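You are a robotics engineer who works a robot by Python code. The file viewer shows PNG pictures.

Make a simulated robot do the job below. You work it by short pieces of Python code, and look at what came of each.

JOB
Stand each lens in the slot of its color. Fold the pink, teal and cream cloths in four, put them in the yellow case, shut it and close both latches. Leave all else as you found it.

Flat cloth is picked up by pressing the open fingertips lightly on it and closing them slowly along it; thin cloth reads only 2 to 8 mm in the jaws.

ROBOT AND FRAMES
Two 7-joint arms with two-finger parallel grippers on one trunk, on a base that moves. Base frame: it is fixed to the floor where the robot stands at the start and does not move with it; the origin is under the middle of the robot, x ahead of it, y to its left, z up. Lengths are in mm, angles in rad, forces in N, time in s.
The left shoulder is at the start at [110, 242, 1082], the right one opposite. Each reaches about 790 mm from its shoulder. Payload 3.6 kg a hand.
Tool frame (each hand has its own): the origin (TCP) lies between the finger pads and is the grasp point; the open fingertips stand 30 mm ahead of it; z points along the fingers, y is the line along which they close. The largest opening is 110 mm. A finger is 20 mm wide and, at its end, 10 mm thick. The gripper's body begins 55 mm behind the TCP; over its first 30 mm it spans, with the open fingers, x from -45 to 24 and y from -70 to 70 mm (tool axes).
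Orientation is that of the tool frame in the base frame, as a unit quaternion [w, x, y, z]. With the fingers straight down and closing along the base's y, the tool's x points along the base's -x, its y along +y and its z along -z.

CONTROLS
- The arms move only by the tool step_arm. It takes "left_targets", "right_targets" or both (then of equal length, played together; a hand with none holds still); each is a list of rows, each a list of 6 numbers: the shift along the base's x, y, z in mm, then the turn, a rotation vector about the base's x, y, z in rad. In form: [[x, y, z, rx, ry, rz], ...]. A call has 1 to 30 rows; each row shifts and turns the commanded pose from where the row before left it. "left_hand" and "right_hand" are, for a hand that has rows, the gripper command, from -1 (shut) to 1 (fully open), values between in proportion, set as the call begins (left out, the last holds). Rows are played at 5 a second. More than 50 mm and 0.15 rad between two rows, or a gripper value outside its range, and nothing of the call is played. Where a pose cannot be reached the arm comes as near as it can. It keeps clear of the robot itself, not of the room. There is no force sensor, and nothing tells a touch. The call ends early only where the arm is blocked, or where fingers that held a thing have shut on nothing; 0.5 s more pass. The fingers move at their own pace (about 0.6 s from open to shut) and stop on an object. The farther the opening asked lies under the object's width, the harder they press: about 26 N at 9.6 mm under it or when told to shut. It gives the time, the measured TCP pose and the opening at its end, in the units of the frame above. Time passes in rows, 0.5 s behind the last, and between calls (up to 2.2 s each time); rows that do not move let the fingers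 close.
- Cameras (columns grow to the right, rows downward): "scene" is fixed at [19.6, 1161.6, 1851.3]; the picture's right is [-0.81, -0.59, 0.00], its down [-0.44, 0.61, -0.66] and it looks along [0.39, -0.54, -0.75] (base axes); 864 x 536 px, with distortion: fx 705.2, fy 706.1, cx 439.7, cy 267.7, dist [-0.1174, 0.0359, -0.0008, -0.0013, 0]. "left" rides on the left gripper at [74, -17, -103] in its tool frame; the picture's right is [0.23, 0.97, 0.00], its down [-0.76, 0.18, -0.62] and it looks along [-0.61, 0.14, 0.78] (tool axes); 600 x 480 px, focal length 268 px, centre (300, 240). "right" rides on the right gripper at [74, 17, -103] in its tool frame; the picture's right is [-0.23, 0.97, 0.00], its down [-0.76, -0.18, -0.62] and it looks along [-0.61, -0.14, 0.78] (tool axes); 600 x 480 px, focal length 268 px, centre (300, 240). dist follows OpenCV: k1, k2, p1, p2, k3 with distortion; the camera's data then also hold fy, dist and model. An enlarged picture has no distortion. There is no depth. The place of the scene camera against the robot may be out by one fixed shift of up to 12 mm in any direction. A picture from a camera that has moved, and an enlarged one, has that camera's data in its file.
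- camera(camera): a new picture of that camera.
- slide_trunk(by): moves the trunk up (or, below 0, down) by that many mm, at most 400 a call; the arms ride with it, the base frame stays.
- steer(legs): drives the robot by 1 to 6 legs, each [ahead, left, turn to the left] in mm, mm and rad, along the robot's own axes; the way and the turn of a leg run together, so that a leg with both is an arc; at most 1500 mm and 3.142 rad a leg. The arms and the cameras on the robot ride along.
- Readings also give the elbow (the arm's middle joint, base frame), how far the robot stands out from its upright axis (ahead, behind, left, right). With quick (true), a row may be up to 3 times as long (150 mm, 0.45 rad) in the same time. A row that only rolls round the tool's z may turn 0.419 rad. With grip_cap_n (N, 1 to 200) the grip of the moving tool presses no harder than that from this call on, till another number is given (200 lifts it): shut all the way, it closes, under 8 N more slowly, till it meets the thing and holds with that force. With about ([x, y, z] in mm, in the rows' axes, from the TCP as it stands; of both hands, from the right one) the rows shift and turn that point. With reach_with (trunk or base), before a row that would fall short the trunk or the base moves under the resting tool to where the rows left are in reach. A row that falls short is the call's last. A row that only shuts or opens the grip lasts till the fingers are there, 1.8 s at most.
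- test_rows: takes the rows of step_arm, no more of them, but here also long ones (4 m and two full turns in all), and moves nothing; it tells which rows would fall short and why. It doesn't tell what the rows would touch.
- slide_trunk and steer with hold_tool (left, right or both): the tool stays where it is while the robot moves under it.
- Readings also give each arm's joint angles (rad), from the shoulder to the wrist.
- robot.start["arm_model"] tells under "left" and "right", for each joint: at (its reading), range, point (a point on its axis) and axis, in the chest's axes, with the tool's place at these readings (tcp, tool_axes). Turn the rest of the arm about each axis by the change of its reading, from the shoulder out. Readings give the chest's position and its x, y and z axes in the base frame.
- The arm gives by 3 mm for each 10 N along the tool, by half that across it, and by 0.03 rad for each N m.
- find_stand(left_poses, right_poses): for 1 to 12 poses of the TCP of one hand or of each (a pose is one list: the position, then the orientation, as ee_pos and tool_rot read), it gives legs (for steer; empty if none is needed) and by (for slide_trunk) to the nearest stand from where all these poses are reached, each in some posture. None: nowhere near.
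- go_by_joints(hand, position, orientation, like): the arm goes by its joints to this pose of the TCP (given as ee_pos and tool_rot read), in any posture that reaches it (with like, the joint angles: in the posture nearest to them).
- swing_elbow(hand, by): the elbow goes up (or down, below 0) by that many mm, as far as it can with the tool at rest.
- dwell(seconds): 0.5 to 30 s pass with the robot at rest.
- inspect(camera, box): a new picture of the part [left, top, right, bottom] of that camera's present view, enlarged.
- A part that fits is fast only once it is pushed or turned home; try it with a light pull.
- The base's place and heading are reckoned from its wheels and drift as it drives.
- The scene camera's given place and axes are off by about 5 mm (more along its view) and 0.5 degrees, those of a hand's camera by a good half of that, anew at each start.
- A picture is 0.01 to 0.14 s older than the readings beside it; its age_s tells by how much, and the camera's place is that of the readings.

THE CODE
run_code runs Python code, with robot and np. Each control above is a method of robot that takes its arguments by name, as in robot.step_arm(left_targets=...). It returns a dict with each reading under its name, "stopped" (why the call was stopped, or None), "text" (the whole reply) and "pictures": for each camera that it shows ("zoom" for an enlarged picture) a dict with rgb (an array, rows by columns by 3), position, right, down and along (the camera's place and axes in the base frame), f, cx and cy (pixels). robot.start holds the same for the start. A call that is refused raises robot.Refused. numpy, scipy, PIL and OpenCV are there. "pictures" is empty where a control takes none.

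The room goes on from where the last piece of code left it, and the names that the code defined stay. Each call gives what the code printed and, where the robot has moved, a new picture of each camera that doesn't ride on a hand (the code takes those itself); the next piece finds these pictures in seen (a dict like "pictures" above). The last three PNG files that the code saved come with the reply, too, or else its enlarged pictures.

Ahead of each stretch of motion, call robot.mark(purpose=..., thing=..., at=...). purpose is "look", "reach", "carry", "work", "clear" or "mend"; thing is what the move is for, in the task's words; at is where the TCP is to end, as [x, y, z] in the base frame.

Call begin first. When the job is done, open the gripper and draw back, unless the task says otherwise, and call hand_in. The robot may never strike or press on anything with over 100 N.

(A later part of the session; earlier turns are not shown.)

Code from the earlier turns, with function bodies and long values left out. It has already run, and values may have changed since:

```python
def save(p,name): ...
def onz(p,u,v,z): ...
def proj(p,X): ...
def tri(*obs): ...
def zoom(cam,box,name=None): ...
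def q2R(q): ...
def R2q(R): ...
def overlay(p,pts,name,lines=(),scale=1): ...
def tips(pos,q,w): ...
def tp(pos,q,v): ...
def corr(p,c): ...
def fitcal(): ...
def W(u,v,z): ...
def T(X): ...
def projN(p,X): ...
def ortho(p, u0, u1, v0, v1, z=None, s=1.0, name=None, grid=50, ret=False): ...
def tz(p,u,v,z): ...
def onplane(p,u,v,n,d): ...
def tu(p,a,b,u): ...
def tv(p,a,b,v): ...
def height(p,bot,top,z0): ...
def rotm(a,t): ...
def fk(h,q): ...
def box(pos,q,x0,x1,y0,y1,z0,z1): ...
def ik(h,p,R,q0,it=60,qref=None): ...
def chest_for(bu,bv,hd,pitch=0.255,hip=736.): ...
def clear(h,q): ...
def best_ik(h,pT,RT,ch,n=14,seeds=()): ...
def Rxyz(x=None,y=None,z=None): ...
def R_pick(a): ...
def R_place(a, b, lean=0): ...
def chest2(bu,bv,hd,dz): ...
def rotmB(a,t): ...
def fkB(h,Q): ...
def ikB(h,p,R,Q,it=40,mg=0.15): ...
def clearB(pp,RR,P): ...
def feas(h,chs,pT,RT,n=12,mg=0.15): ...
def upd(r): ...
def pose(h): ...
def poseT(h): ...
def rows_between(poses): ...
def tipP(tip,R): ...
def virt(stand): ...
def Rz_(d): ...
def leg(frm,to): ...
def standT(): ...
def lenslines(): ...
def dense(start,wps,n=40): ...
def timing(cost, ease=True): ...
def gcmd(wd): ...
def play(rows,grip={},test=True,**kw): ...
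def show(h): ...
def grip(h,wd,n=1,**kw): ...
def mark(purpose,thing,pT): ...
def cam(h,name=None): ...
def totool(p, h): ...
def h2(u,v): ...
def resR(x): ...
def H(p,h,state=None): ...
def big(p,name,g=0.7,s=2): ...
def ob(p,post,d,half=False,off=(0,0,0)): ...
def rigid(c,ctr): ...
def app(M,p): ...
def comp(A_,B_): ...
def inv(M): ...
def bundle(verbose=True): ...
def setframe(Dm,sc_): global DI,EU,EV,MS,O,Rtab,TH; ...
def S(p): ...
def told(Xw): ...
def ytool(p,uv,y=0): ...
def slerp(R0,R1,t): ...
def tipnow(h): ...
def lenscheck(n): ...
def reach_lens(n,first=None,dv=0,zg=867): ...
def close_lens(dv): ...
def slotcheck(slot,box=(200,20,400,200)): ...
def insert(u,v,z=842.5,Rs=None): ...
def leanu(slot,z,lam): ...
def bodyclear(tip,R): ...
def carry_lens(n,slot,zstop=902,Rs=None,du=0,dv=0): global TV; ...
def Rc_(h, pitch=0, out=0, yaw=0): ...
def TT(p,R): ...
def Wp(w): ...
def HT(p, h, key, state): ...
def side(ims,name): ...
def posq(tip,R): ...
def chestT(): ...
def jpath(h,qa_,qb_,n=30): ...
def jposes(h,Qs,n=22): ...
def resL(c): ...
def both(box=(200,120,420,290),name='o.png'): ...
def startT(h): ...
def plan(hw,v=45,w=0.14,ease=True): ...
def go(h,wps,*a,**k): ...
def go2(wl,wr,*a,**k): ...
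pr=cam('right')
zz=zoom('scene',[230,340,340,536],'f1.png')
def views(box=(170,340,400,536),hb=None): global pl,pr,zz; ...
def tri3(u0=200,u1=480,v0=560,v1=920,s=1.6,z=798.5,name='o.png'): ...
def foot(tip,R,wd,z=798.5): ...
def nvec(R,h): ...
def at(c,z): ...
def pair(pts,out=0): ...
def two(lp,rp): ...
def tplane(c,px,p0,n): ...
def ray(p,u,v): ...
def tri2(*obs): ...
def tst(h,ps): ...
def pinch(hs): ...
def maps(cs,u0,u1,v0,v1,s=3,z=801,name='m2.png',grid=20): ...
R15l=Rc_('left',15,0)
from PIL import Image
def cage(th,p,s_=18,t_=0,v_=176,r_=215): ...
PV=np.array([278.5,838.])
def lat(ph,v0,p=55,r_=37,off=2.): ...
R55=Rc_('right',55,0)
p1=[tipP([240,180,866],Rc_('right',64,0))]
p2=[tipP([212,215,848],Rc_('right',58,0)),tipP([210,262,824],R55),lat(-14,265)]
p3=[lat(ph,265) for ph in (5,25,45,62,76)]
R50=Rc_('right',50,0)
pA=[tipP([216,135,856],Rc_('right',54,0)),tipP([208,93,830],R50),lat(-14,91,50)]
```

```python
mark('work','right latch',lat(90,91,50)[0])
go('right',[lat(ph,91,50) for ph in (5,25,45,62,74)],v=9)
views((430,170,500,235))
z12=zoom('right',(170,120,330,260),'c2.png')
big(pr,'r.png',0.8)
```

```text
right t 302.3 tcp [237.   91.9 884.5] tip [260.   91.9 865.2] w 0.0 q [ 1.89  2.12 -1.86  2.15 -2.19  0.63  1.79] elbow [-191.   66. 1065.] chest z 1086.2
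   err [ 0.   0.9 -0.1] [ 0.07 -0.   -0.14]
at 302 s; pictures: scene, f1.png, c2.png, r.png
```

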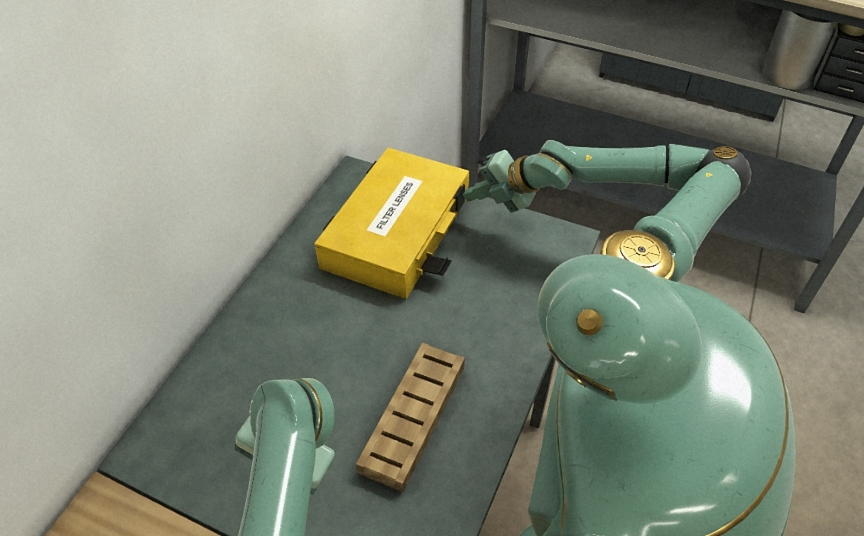

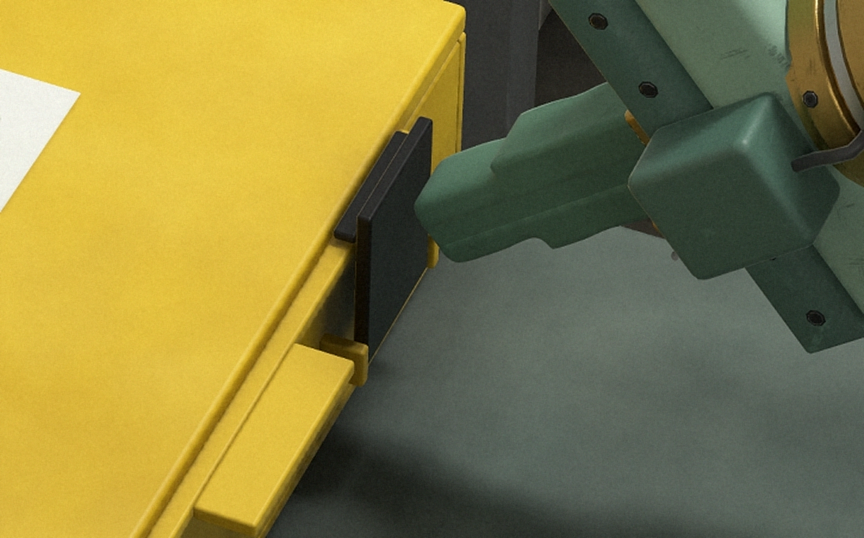

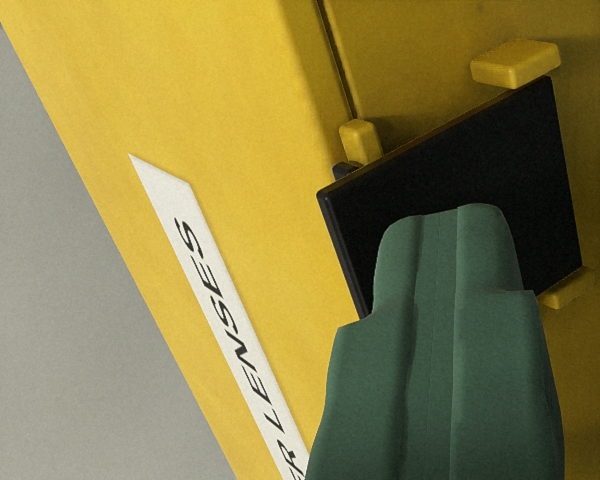

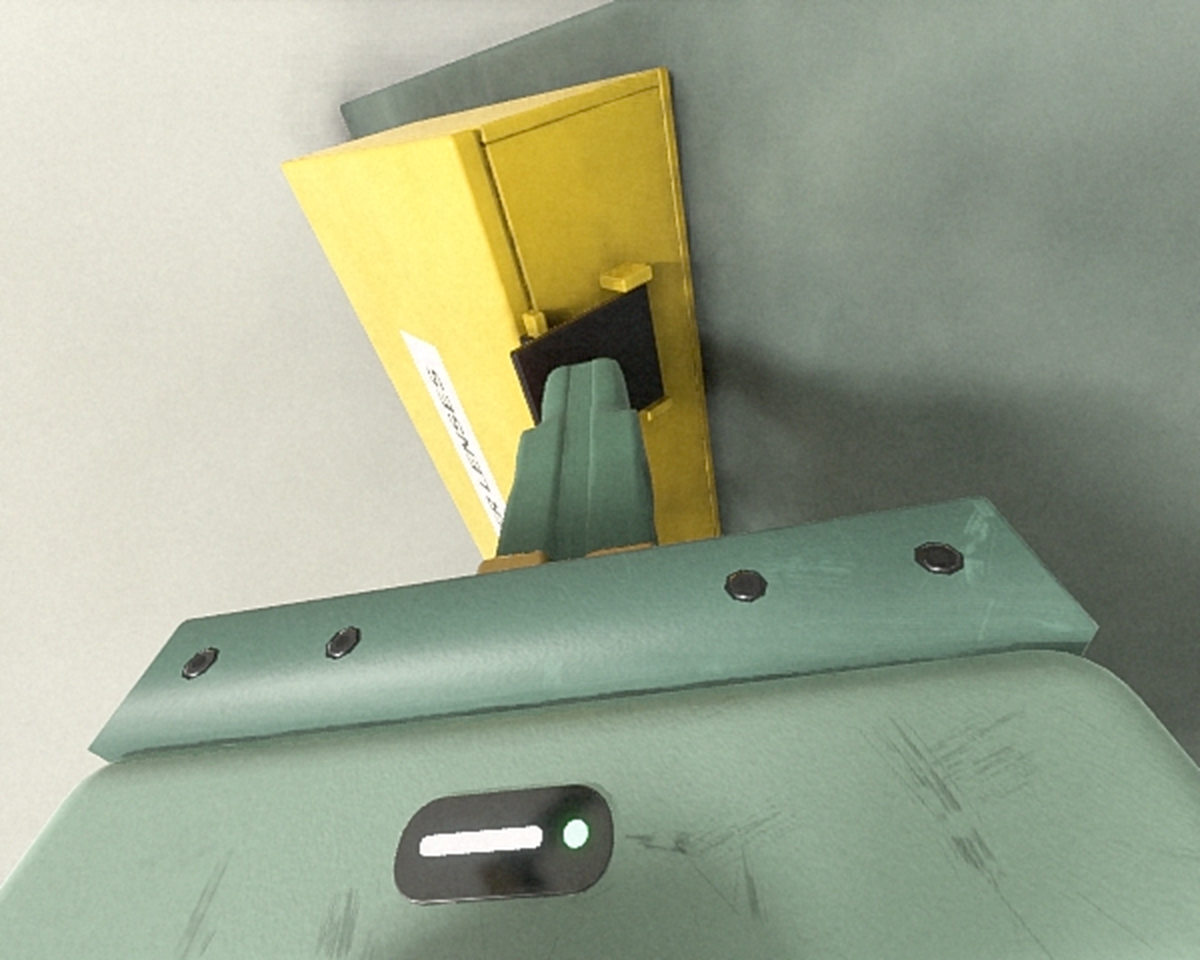

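```python
cz=S(zz); H12=H(z12,'right')
print('tip near',tv(cz,364,219,111.5),'plate low',tv(cz,362,340,111.5),'rib end',tv(cz,337,236,111.5))
print('tip far',tri2((cz,(428,119)),(H12,(320,195))))
print('case corner',tv(S(cam('scene')),406,297,333))
for p,yw in ((50,0),(40,0),(30,0),(50,20),(50,30),(40,20),(40,30)):
    def lt(ph):
        P_,R_=lat(ph,265,p); tip_=P_+30*R_[:,2]; return tipP(tip_,Rz_(yw)@R_)
    ps=[tipP([235,110,880],R50),tipP([215,200,875],Rz_(yw*0.7)@Rc_('right',p,0)),tipP([212,260,832],Rz_(yw)@Rc_('right',p,0)),lt(-14)]+[lt(ph) for ph in (5,25,45,62,76,90)]
    print(p,yw,tst('right',ps)[:260])
```

```text
tip near [278.   111.5  877.06] plate low [277.5  111.5  836.99] rib end [284.84 111.5  868.92]
tip far (array([274.99,  76.68, 878.71]), [2.2, 2.2])
case corner [286.6  333.   807.76]
50 0 right hand would fall short: row 2, 3, 4, 5, 6, 7, 8, 9, 10 (row 2: joint 4 at its end (1 is at the shoulder); short by 20.0 mm and 0.0 rad; the last pose is in reach with the trunk moved by 50.0 mm; with reach_with the robot looks for a place from which the r
40 0 right hand would fall short: row 2, 3, 4, 5, 6, 7, 8, 9 (row 2: joint 4 at its end (1 is at the shoulder); short by 7.0 mm and 0.017 rad; another posture of the arm reaches the last pose; with reach_with the robot looks for a place from which the rows are in r
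30 0 right hand would fall short: row 3 (row 3: joint 4 at its end (1 is at the shoulder); short by 36.0 mm and 0.0 rad; another posture of the arm reaches the last pose; with reach_with the robot looks for a place from which the rows are in reach)
50 20 every row is in reach
50 30 every row is in reach
40 20 every row is in reach
40 30 every row is in reach
at 302 s; pictures: scene
```

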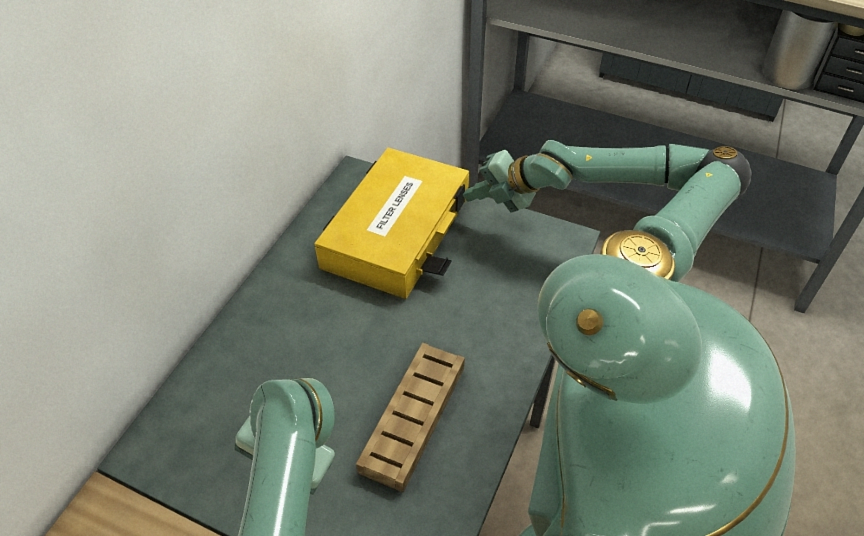

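```python
go('right',[lat(90,91,50)],v=6,ease=False)
z13=zoom('scene',(430,170,500,235),'c1.png')
def lt(ph,yw=20):
    P_,R_=lat(ph,263,50); tip_=P_+30*R_[:,2]-np.array([1.,0,0]); return tipP(tip_,Rz_(yw)@R_)
mark('reach','left latch',lt(-14)[0])
go('right',[tipP([238,105,874],R50),tipP([218,190,868],Rz_(14)@R50),tipP([208,252,834],Rz_(20)@R50),lt(-14)],v=28)
views((400,220,500,310))
big(pr,'r.png',0.8)
Image.open('c1.png').save('c3.png')
```

```text
right t 303.2 tcp [244.5  89.7 887. ] tip [267.4  89.8 867.6] w 0.0 q [ 1.88  2.09 -1.85  2.13 -2.16  0.64  1.77] elbow [-183.   63. 1067.] chest z 1086.3
   err [-2.6 -1.3  0.4] [0.09 0.4  0.12]
right t 305.6 tcp [214.4 253.7 838.6] tip [235.9 261.7 819.3] w 0.0 q [ 2.05  2.02 -2.25  2.44 -2.59  0.62  1.97] elbow [-162.   60. 1038.] chest z 1086.3
   err [ 0.3 -1.5 -0.1] [0.06 0.16 0.27]
at 306 s; pictures: scene, f1.png, r.png, c3.png
```

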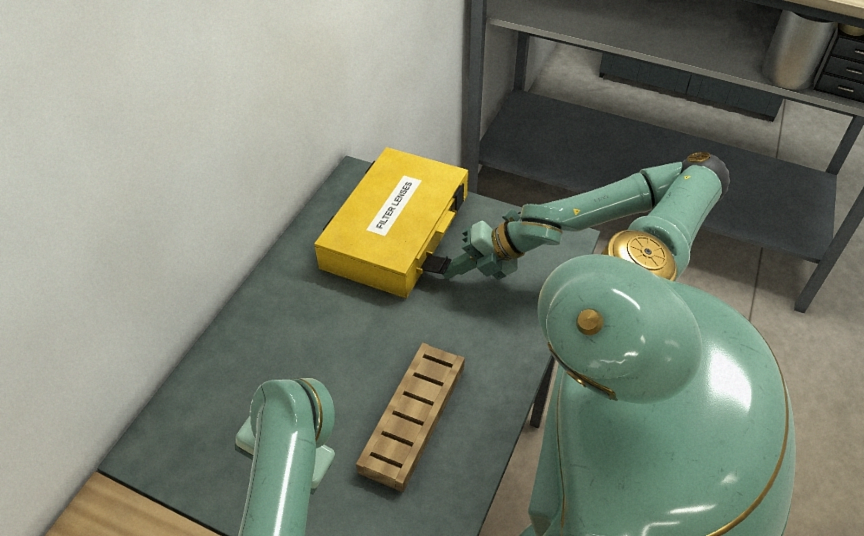

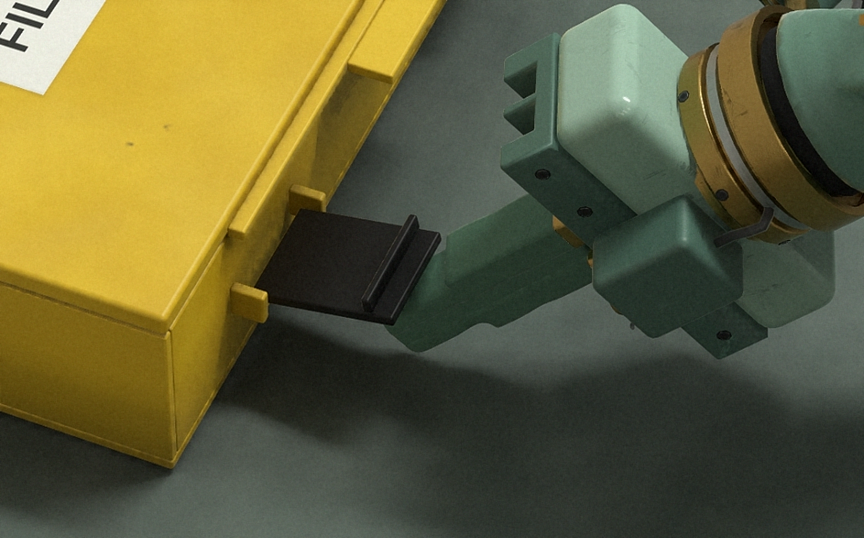

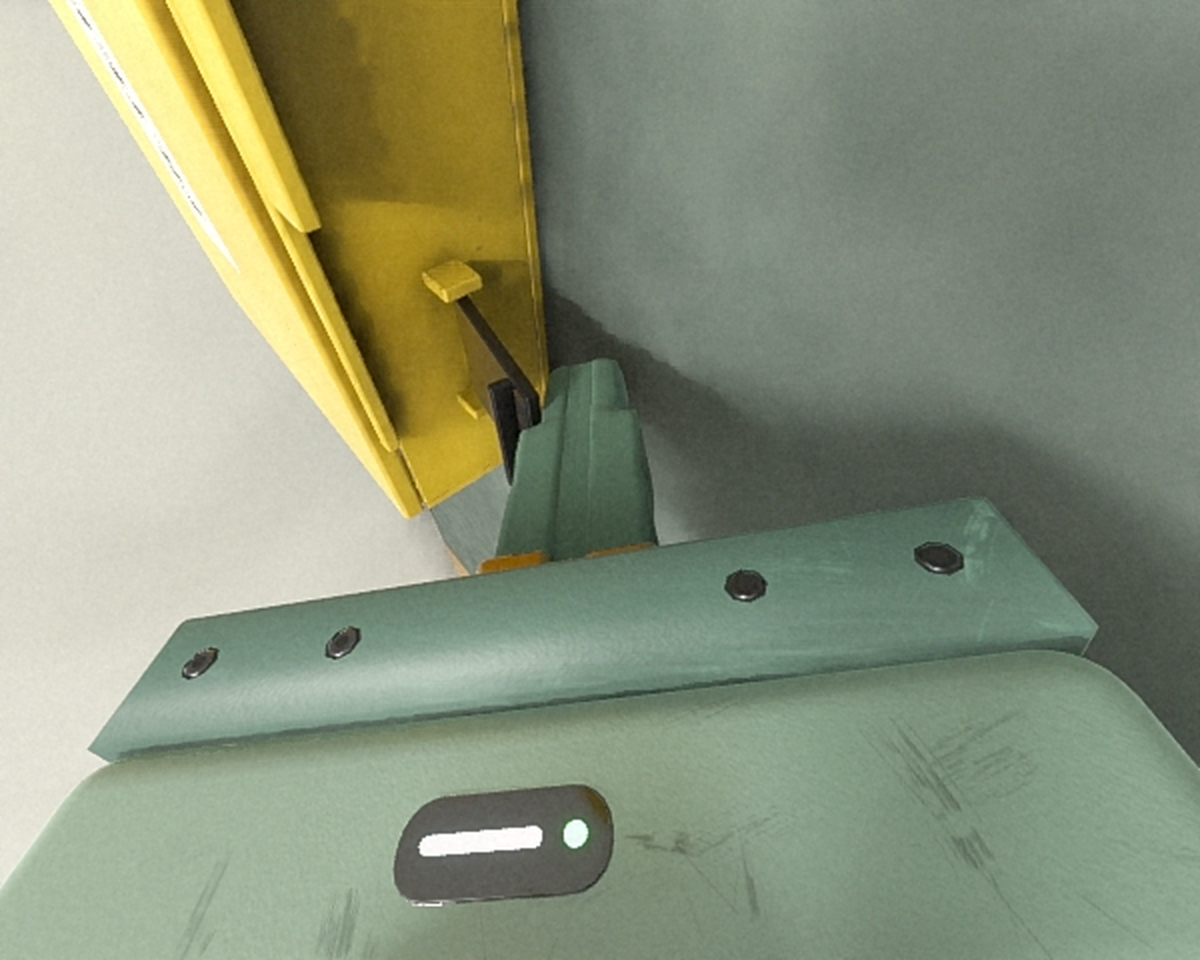

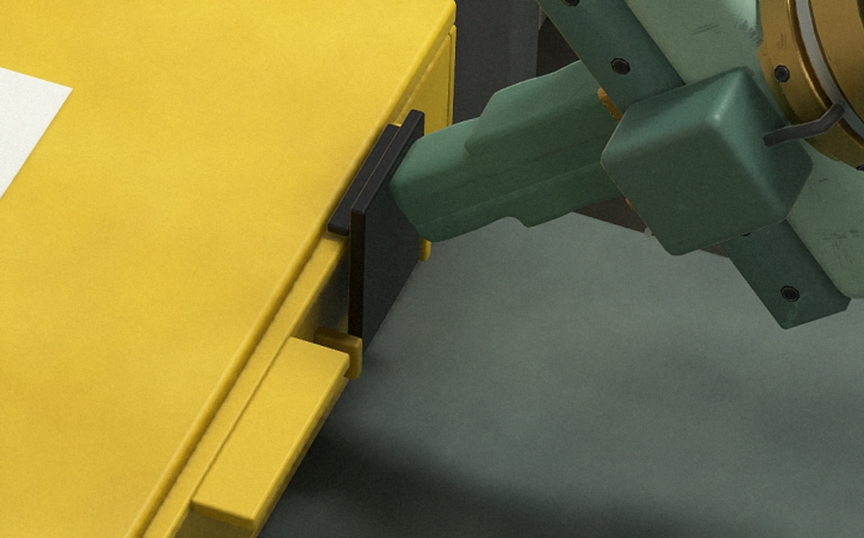

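```python
mark('work','left latch',lt(76)[0])
go('right',[lt(ph) for ph in (5,25,45,62,76)],v=9)
views((395,220,465,290))
z12=zoom('right',(170,110,350,270),'c2.png')
cz=S(zz)
```

```text
right t 307.7 tcp [238.8 254.1 884.9] tip [260.3 262.  865.5] w 0.0 q [ 2.01  1.96 -2.02  2.43 -2.4   0.73  1.89] elbow [-142.   55. 1052.] chest z 1086.2
   err [ 0.2 -1.  -0.1] [-0.12  0.19  0.25]
at 308 s; pictures: scene, o.png, f1.png, c2.png
```

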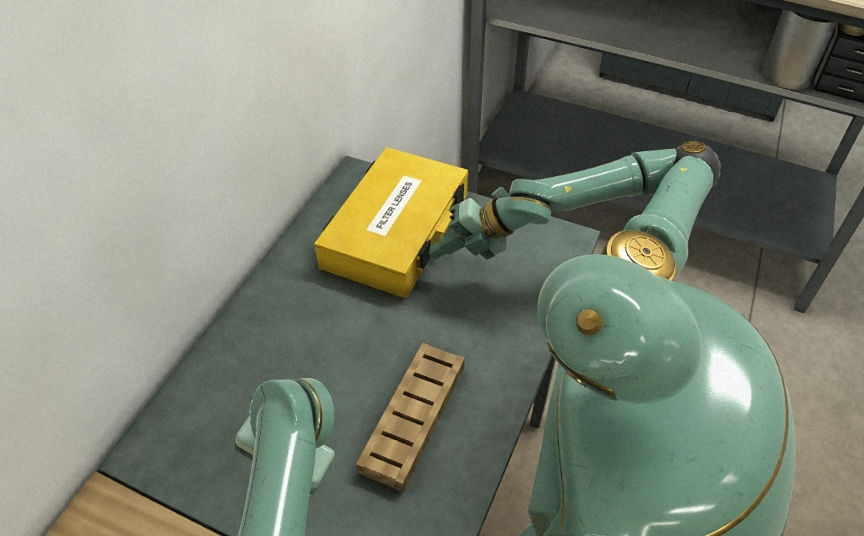

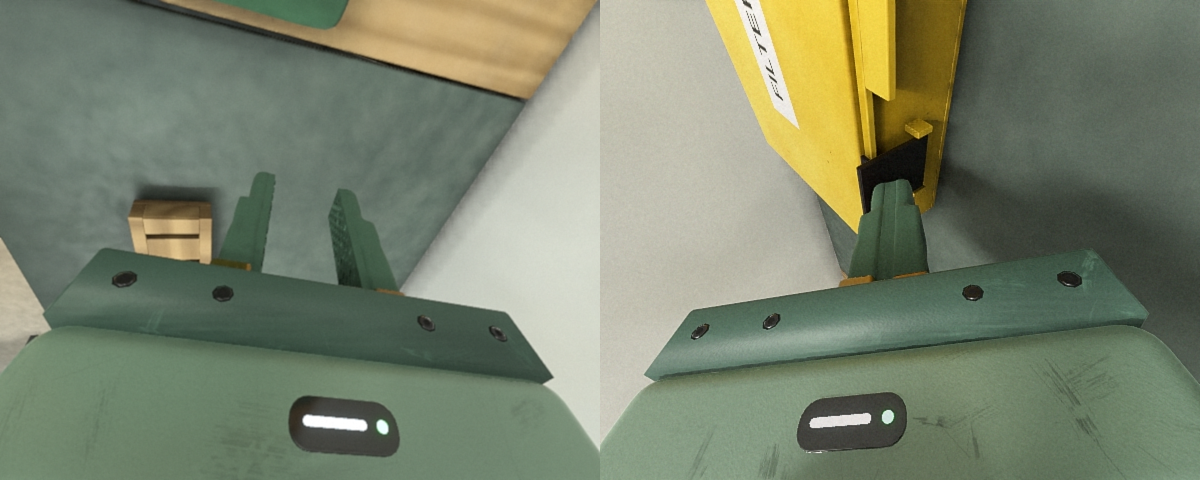

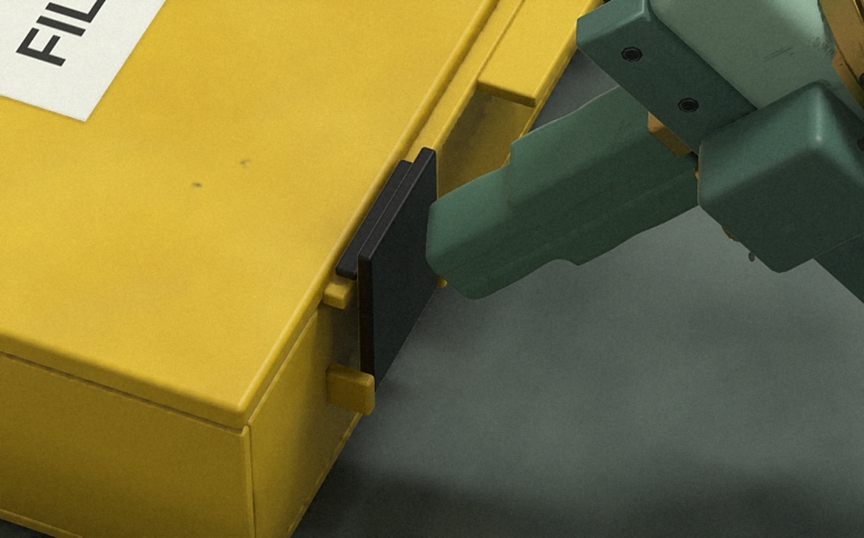

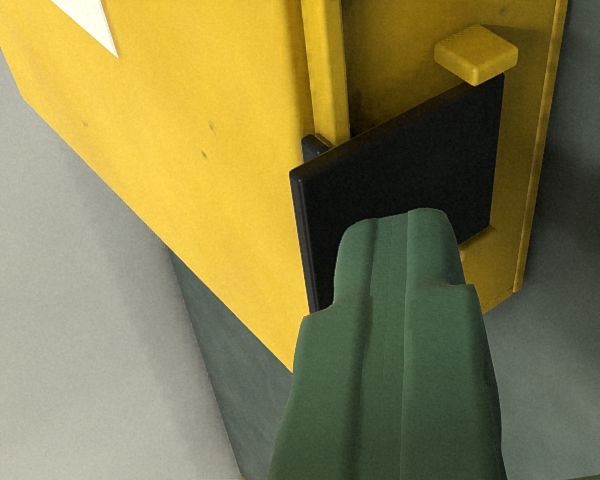

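```python
print('left latch tip',tv(cz,364,258,285.5),'low',tv(cz,367,372,285.5))
Re=Rz_(15)@Rc_('right',30,0)
p1=[tipP([228,245,895],Rz_(20)@Rc_('right',45,0))]; p2=[tipP([190,190,985],Re)]
t_=tst('right',p1+p2); print(t_)
assert 'every row' in t_
mark('clear','yellow case',p2[-1][0])
go('right',p1,v=25,ease=False)
go2([tipP([225,795,990],R15l)],p2,gl=110,gr=110,v=35,grip_cap_n=200)
sc=cam('scene'); big(sc,'s.png',1.0)
z14=zoom('scene',(300,135,500,310),'c1.png')
big(cam('right'),'r.png',0.8)
```

```text
left latch tip [275.96 285.5  884.47] low [275.8  285.5  843.68]
every row is in reach
right t 308.6 tcp [207.2 238.2 916.5] tip [227.2 245.5 895.3] w 0.0 q [ 1.94  2.07 -1.78  2.5  -2.16  0.92  1.65] elbow [-177.   61. 1061.] chest z 1086.2
   err [-0.9  0.5  0.3] [ 0.06 -0.13 -0.05]
left t 310.1 tcp [ 217.8  795.  1019.5] tip [225.7 794.8 990.6] w 109.6 q [ 2.32  0.72 -1.72  2.08 -1.94  1.74  2.25] elbow [  36. 1055. 1198.] chest z 1086.5
   err [ 0.5 -0.   0.5] [-0.42 -0.25  0.12]
right t 310.1 tcp [ 176.2  186.  1011. ] tip [190.7 189.8 985. ] w 109.6 q [ 1.88  2.04 -1.23  2.35 -1.9   1.62  1.31] elbow [-172.   59. 1085.] chest z 1086.5
   err [ 0.7 -0.1  0. ] [-0.04 -0.02 -0.12]
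at 310 s; pictures: scene, s.png, c1.png, r.png
```

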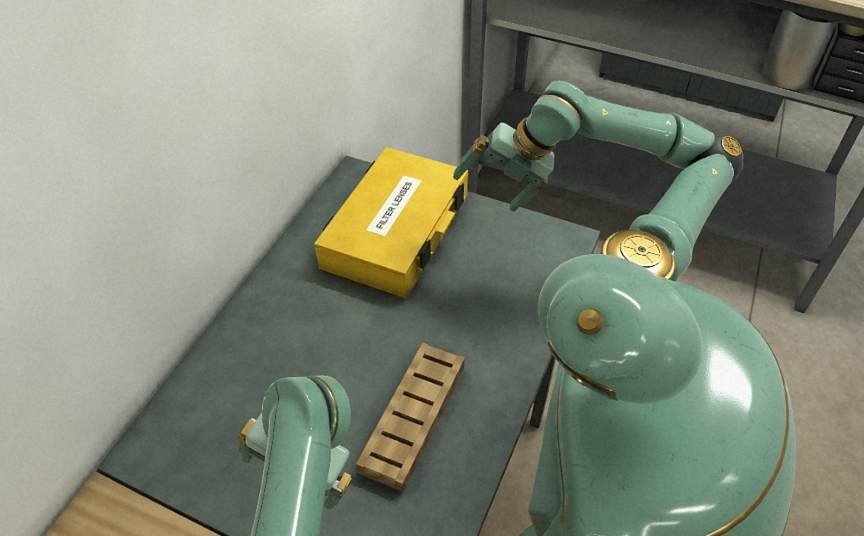

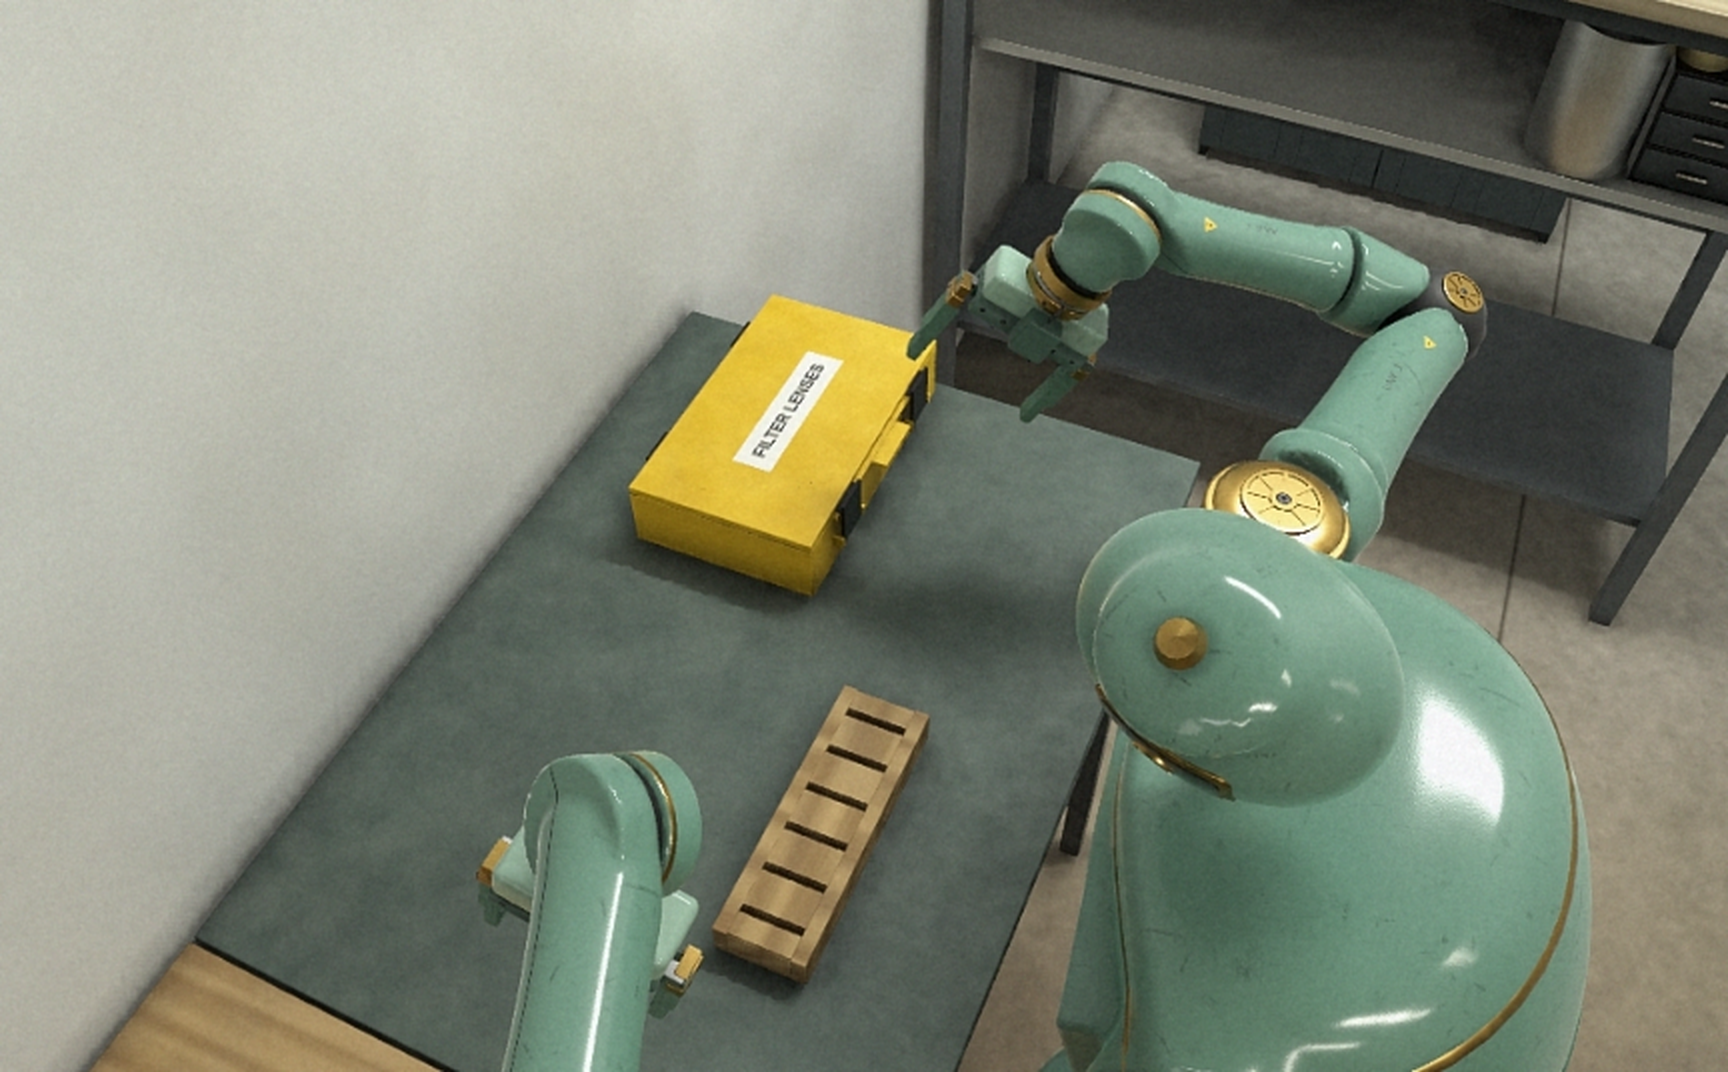

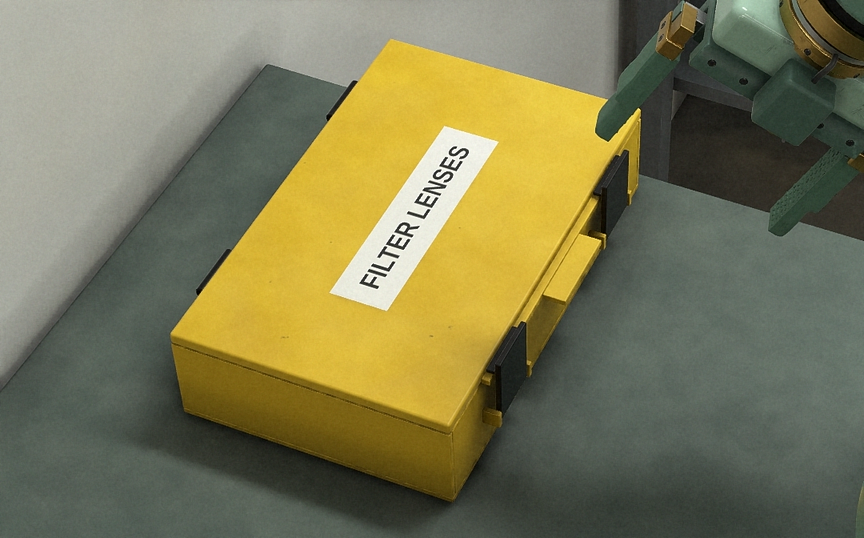

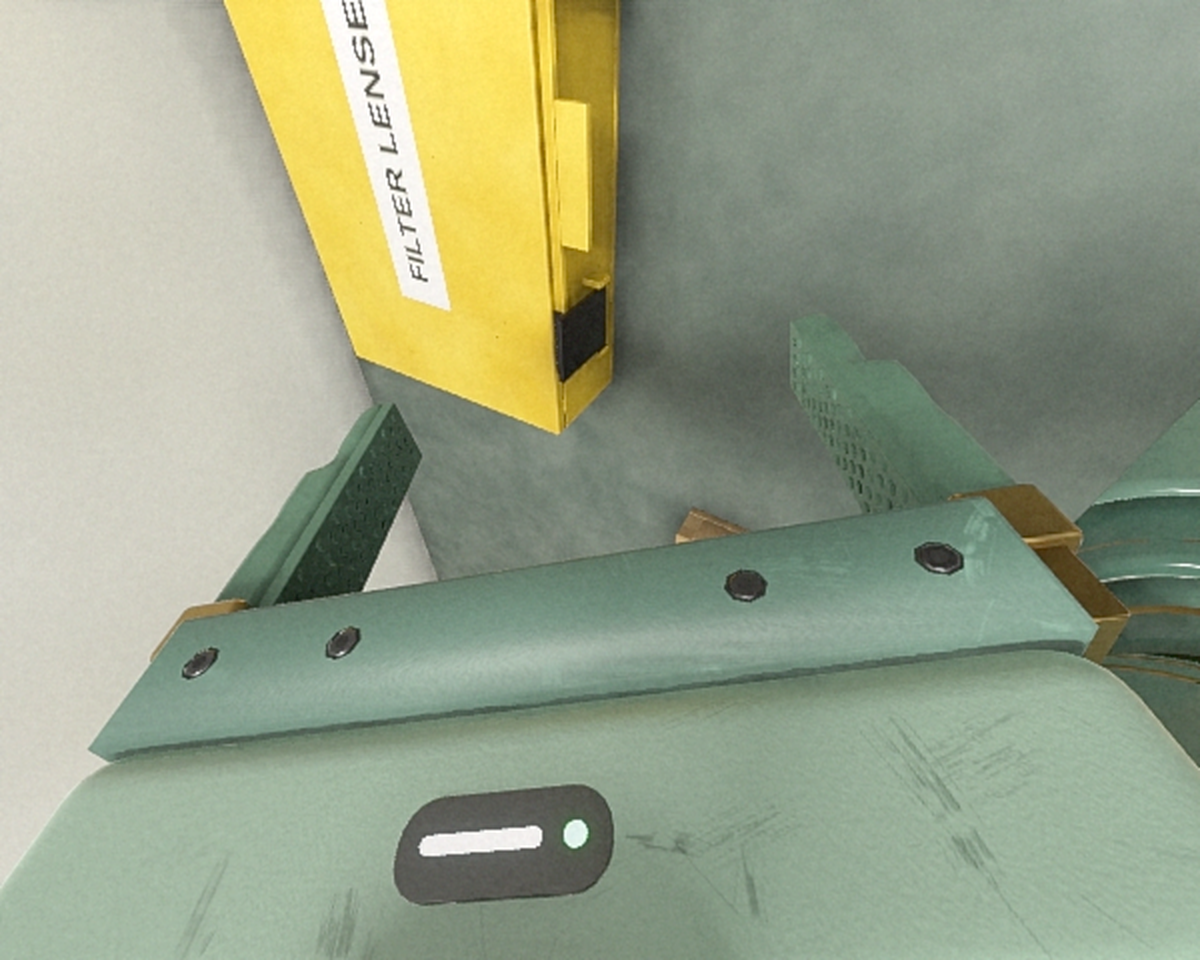

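```python
s0=robot.start['pictures']['scene']
maps([S(s0),S(cam('scene'))],100,240,400,710,s=3,z=833,name='m2.png')
maps([S(s0),S(cam('scene'))],250,500,0,360,s=2.4,z=864,name='m.png')
```

```text
at 310 s; pictures: m2.png, m.png
```

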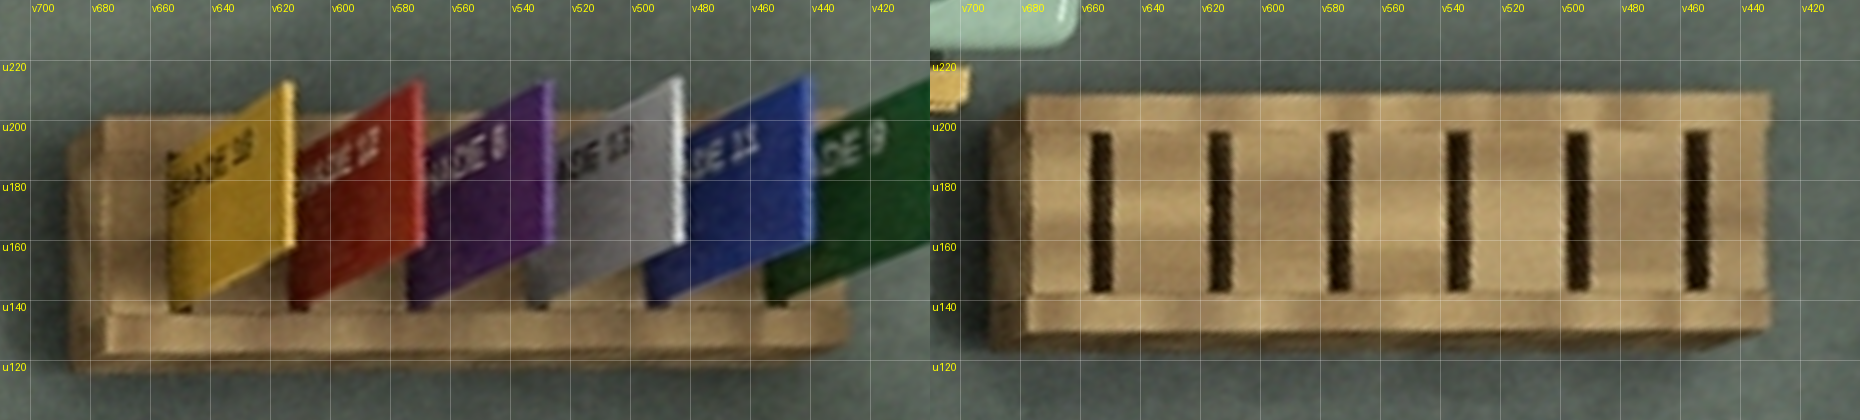

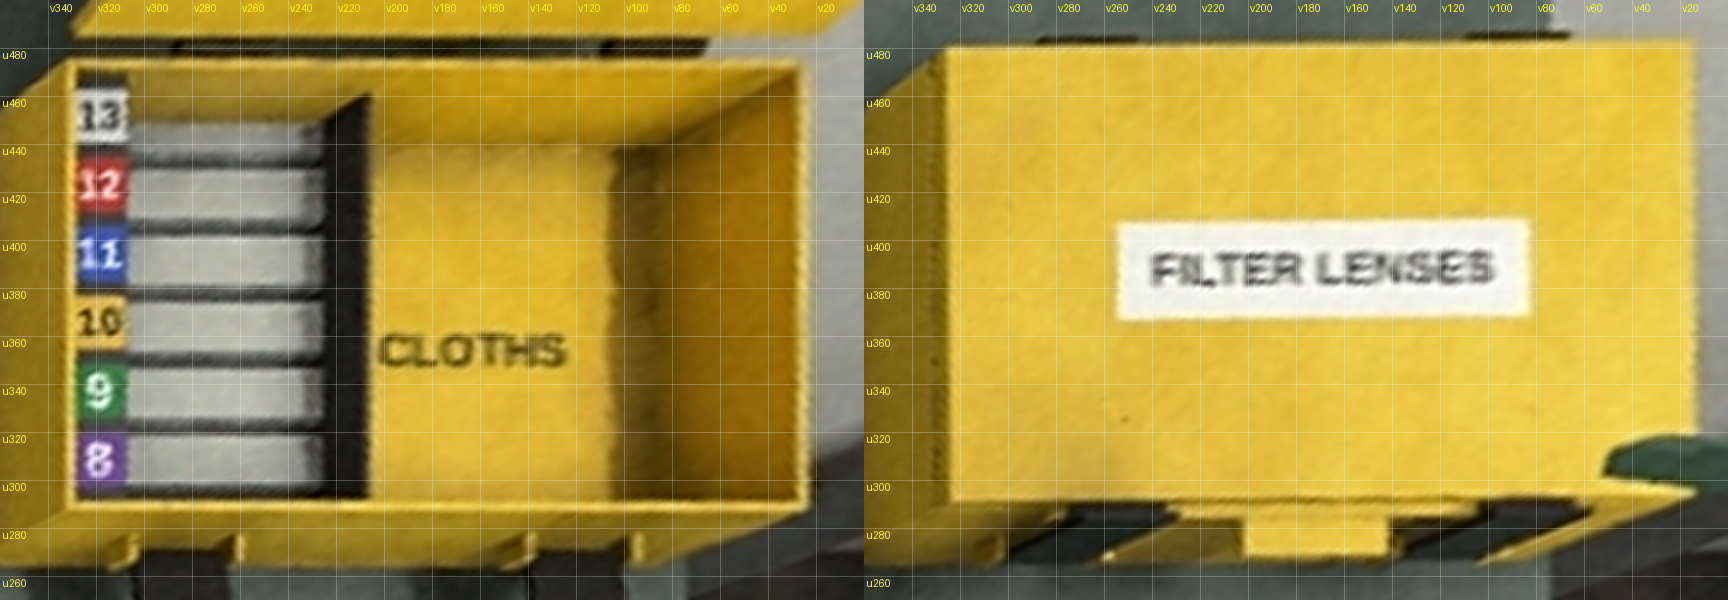

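Request:
hand_in()

```text
Handed in.
```

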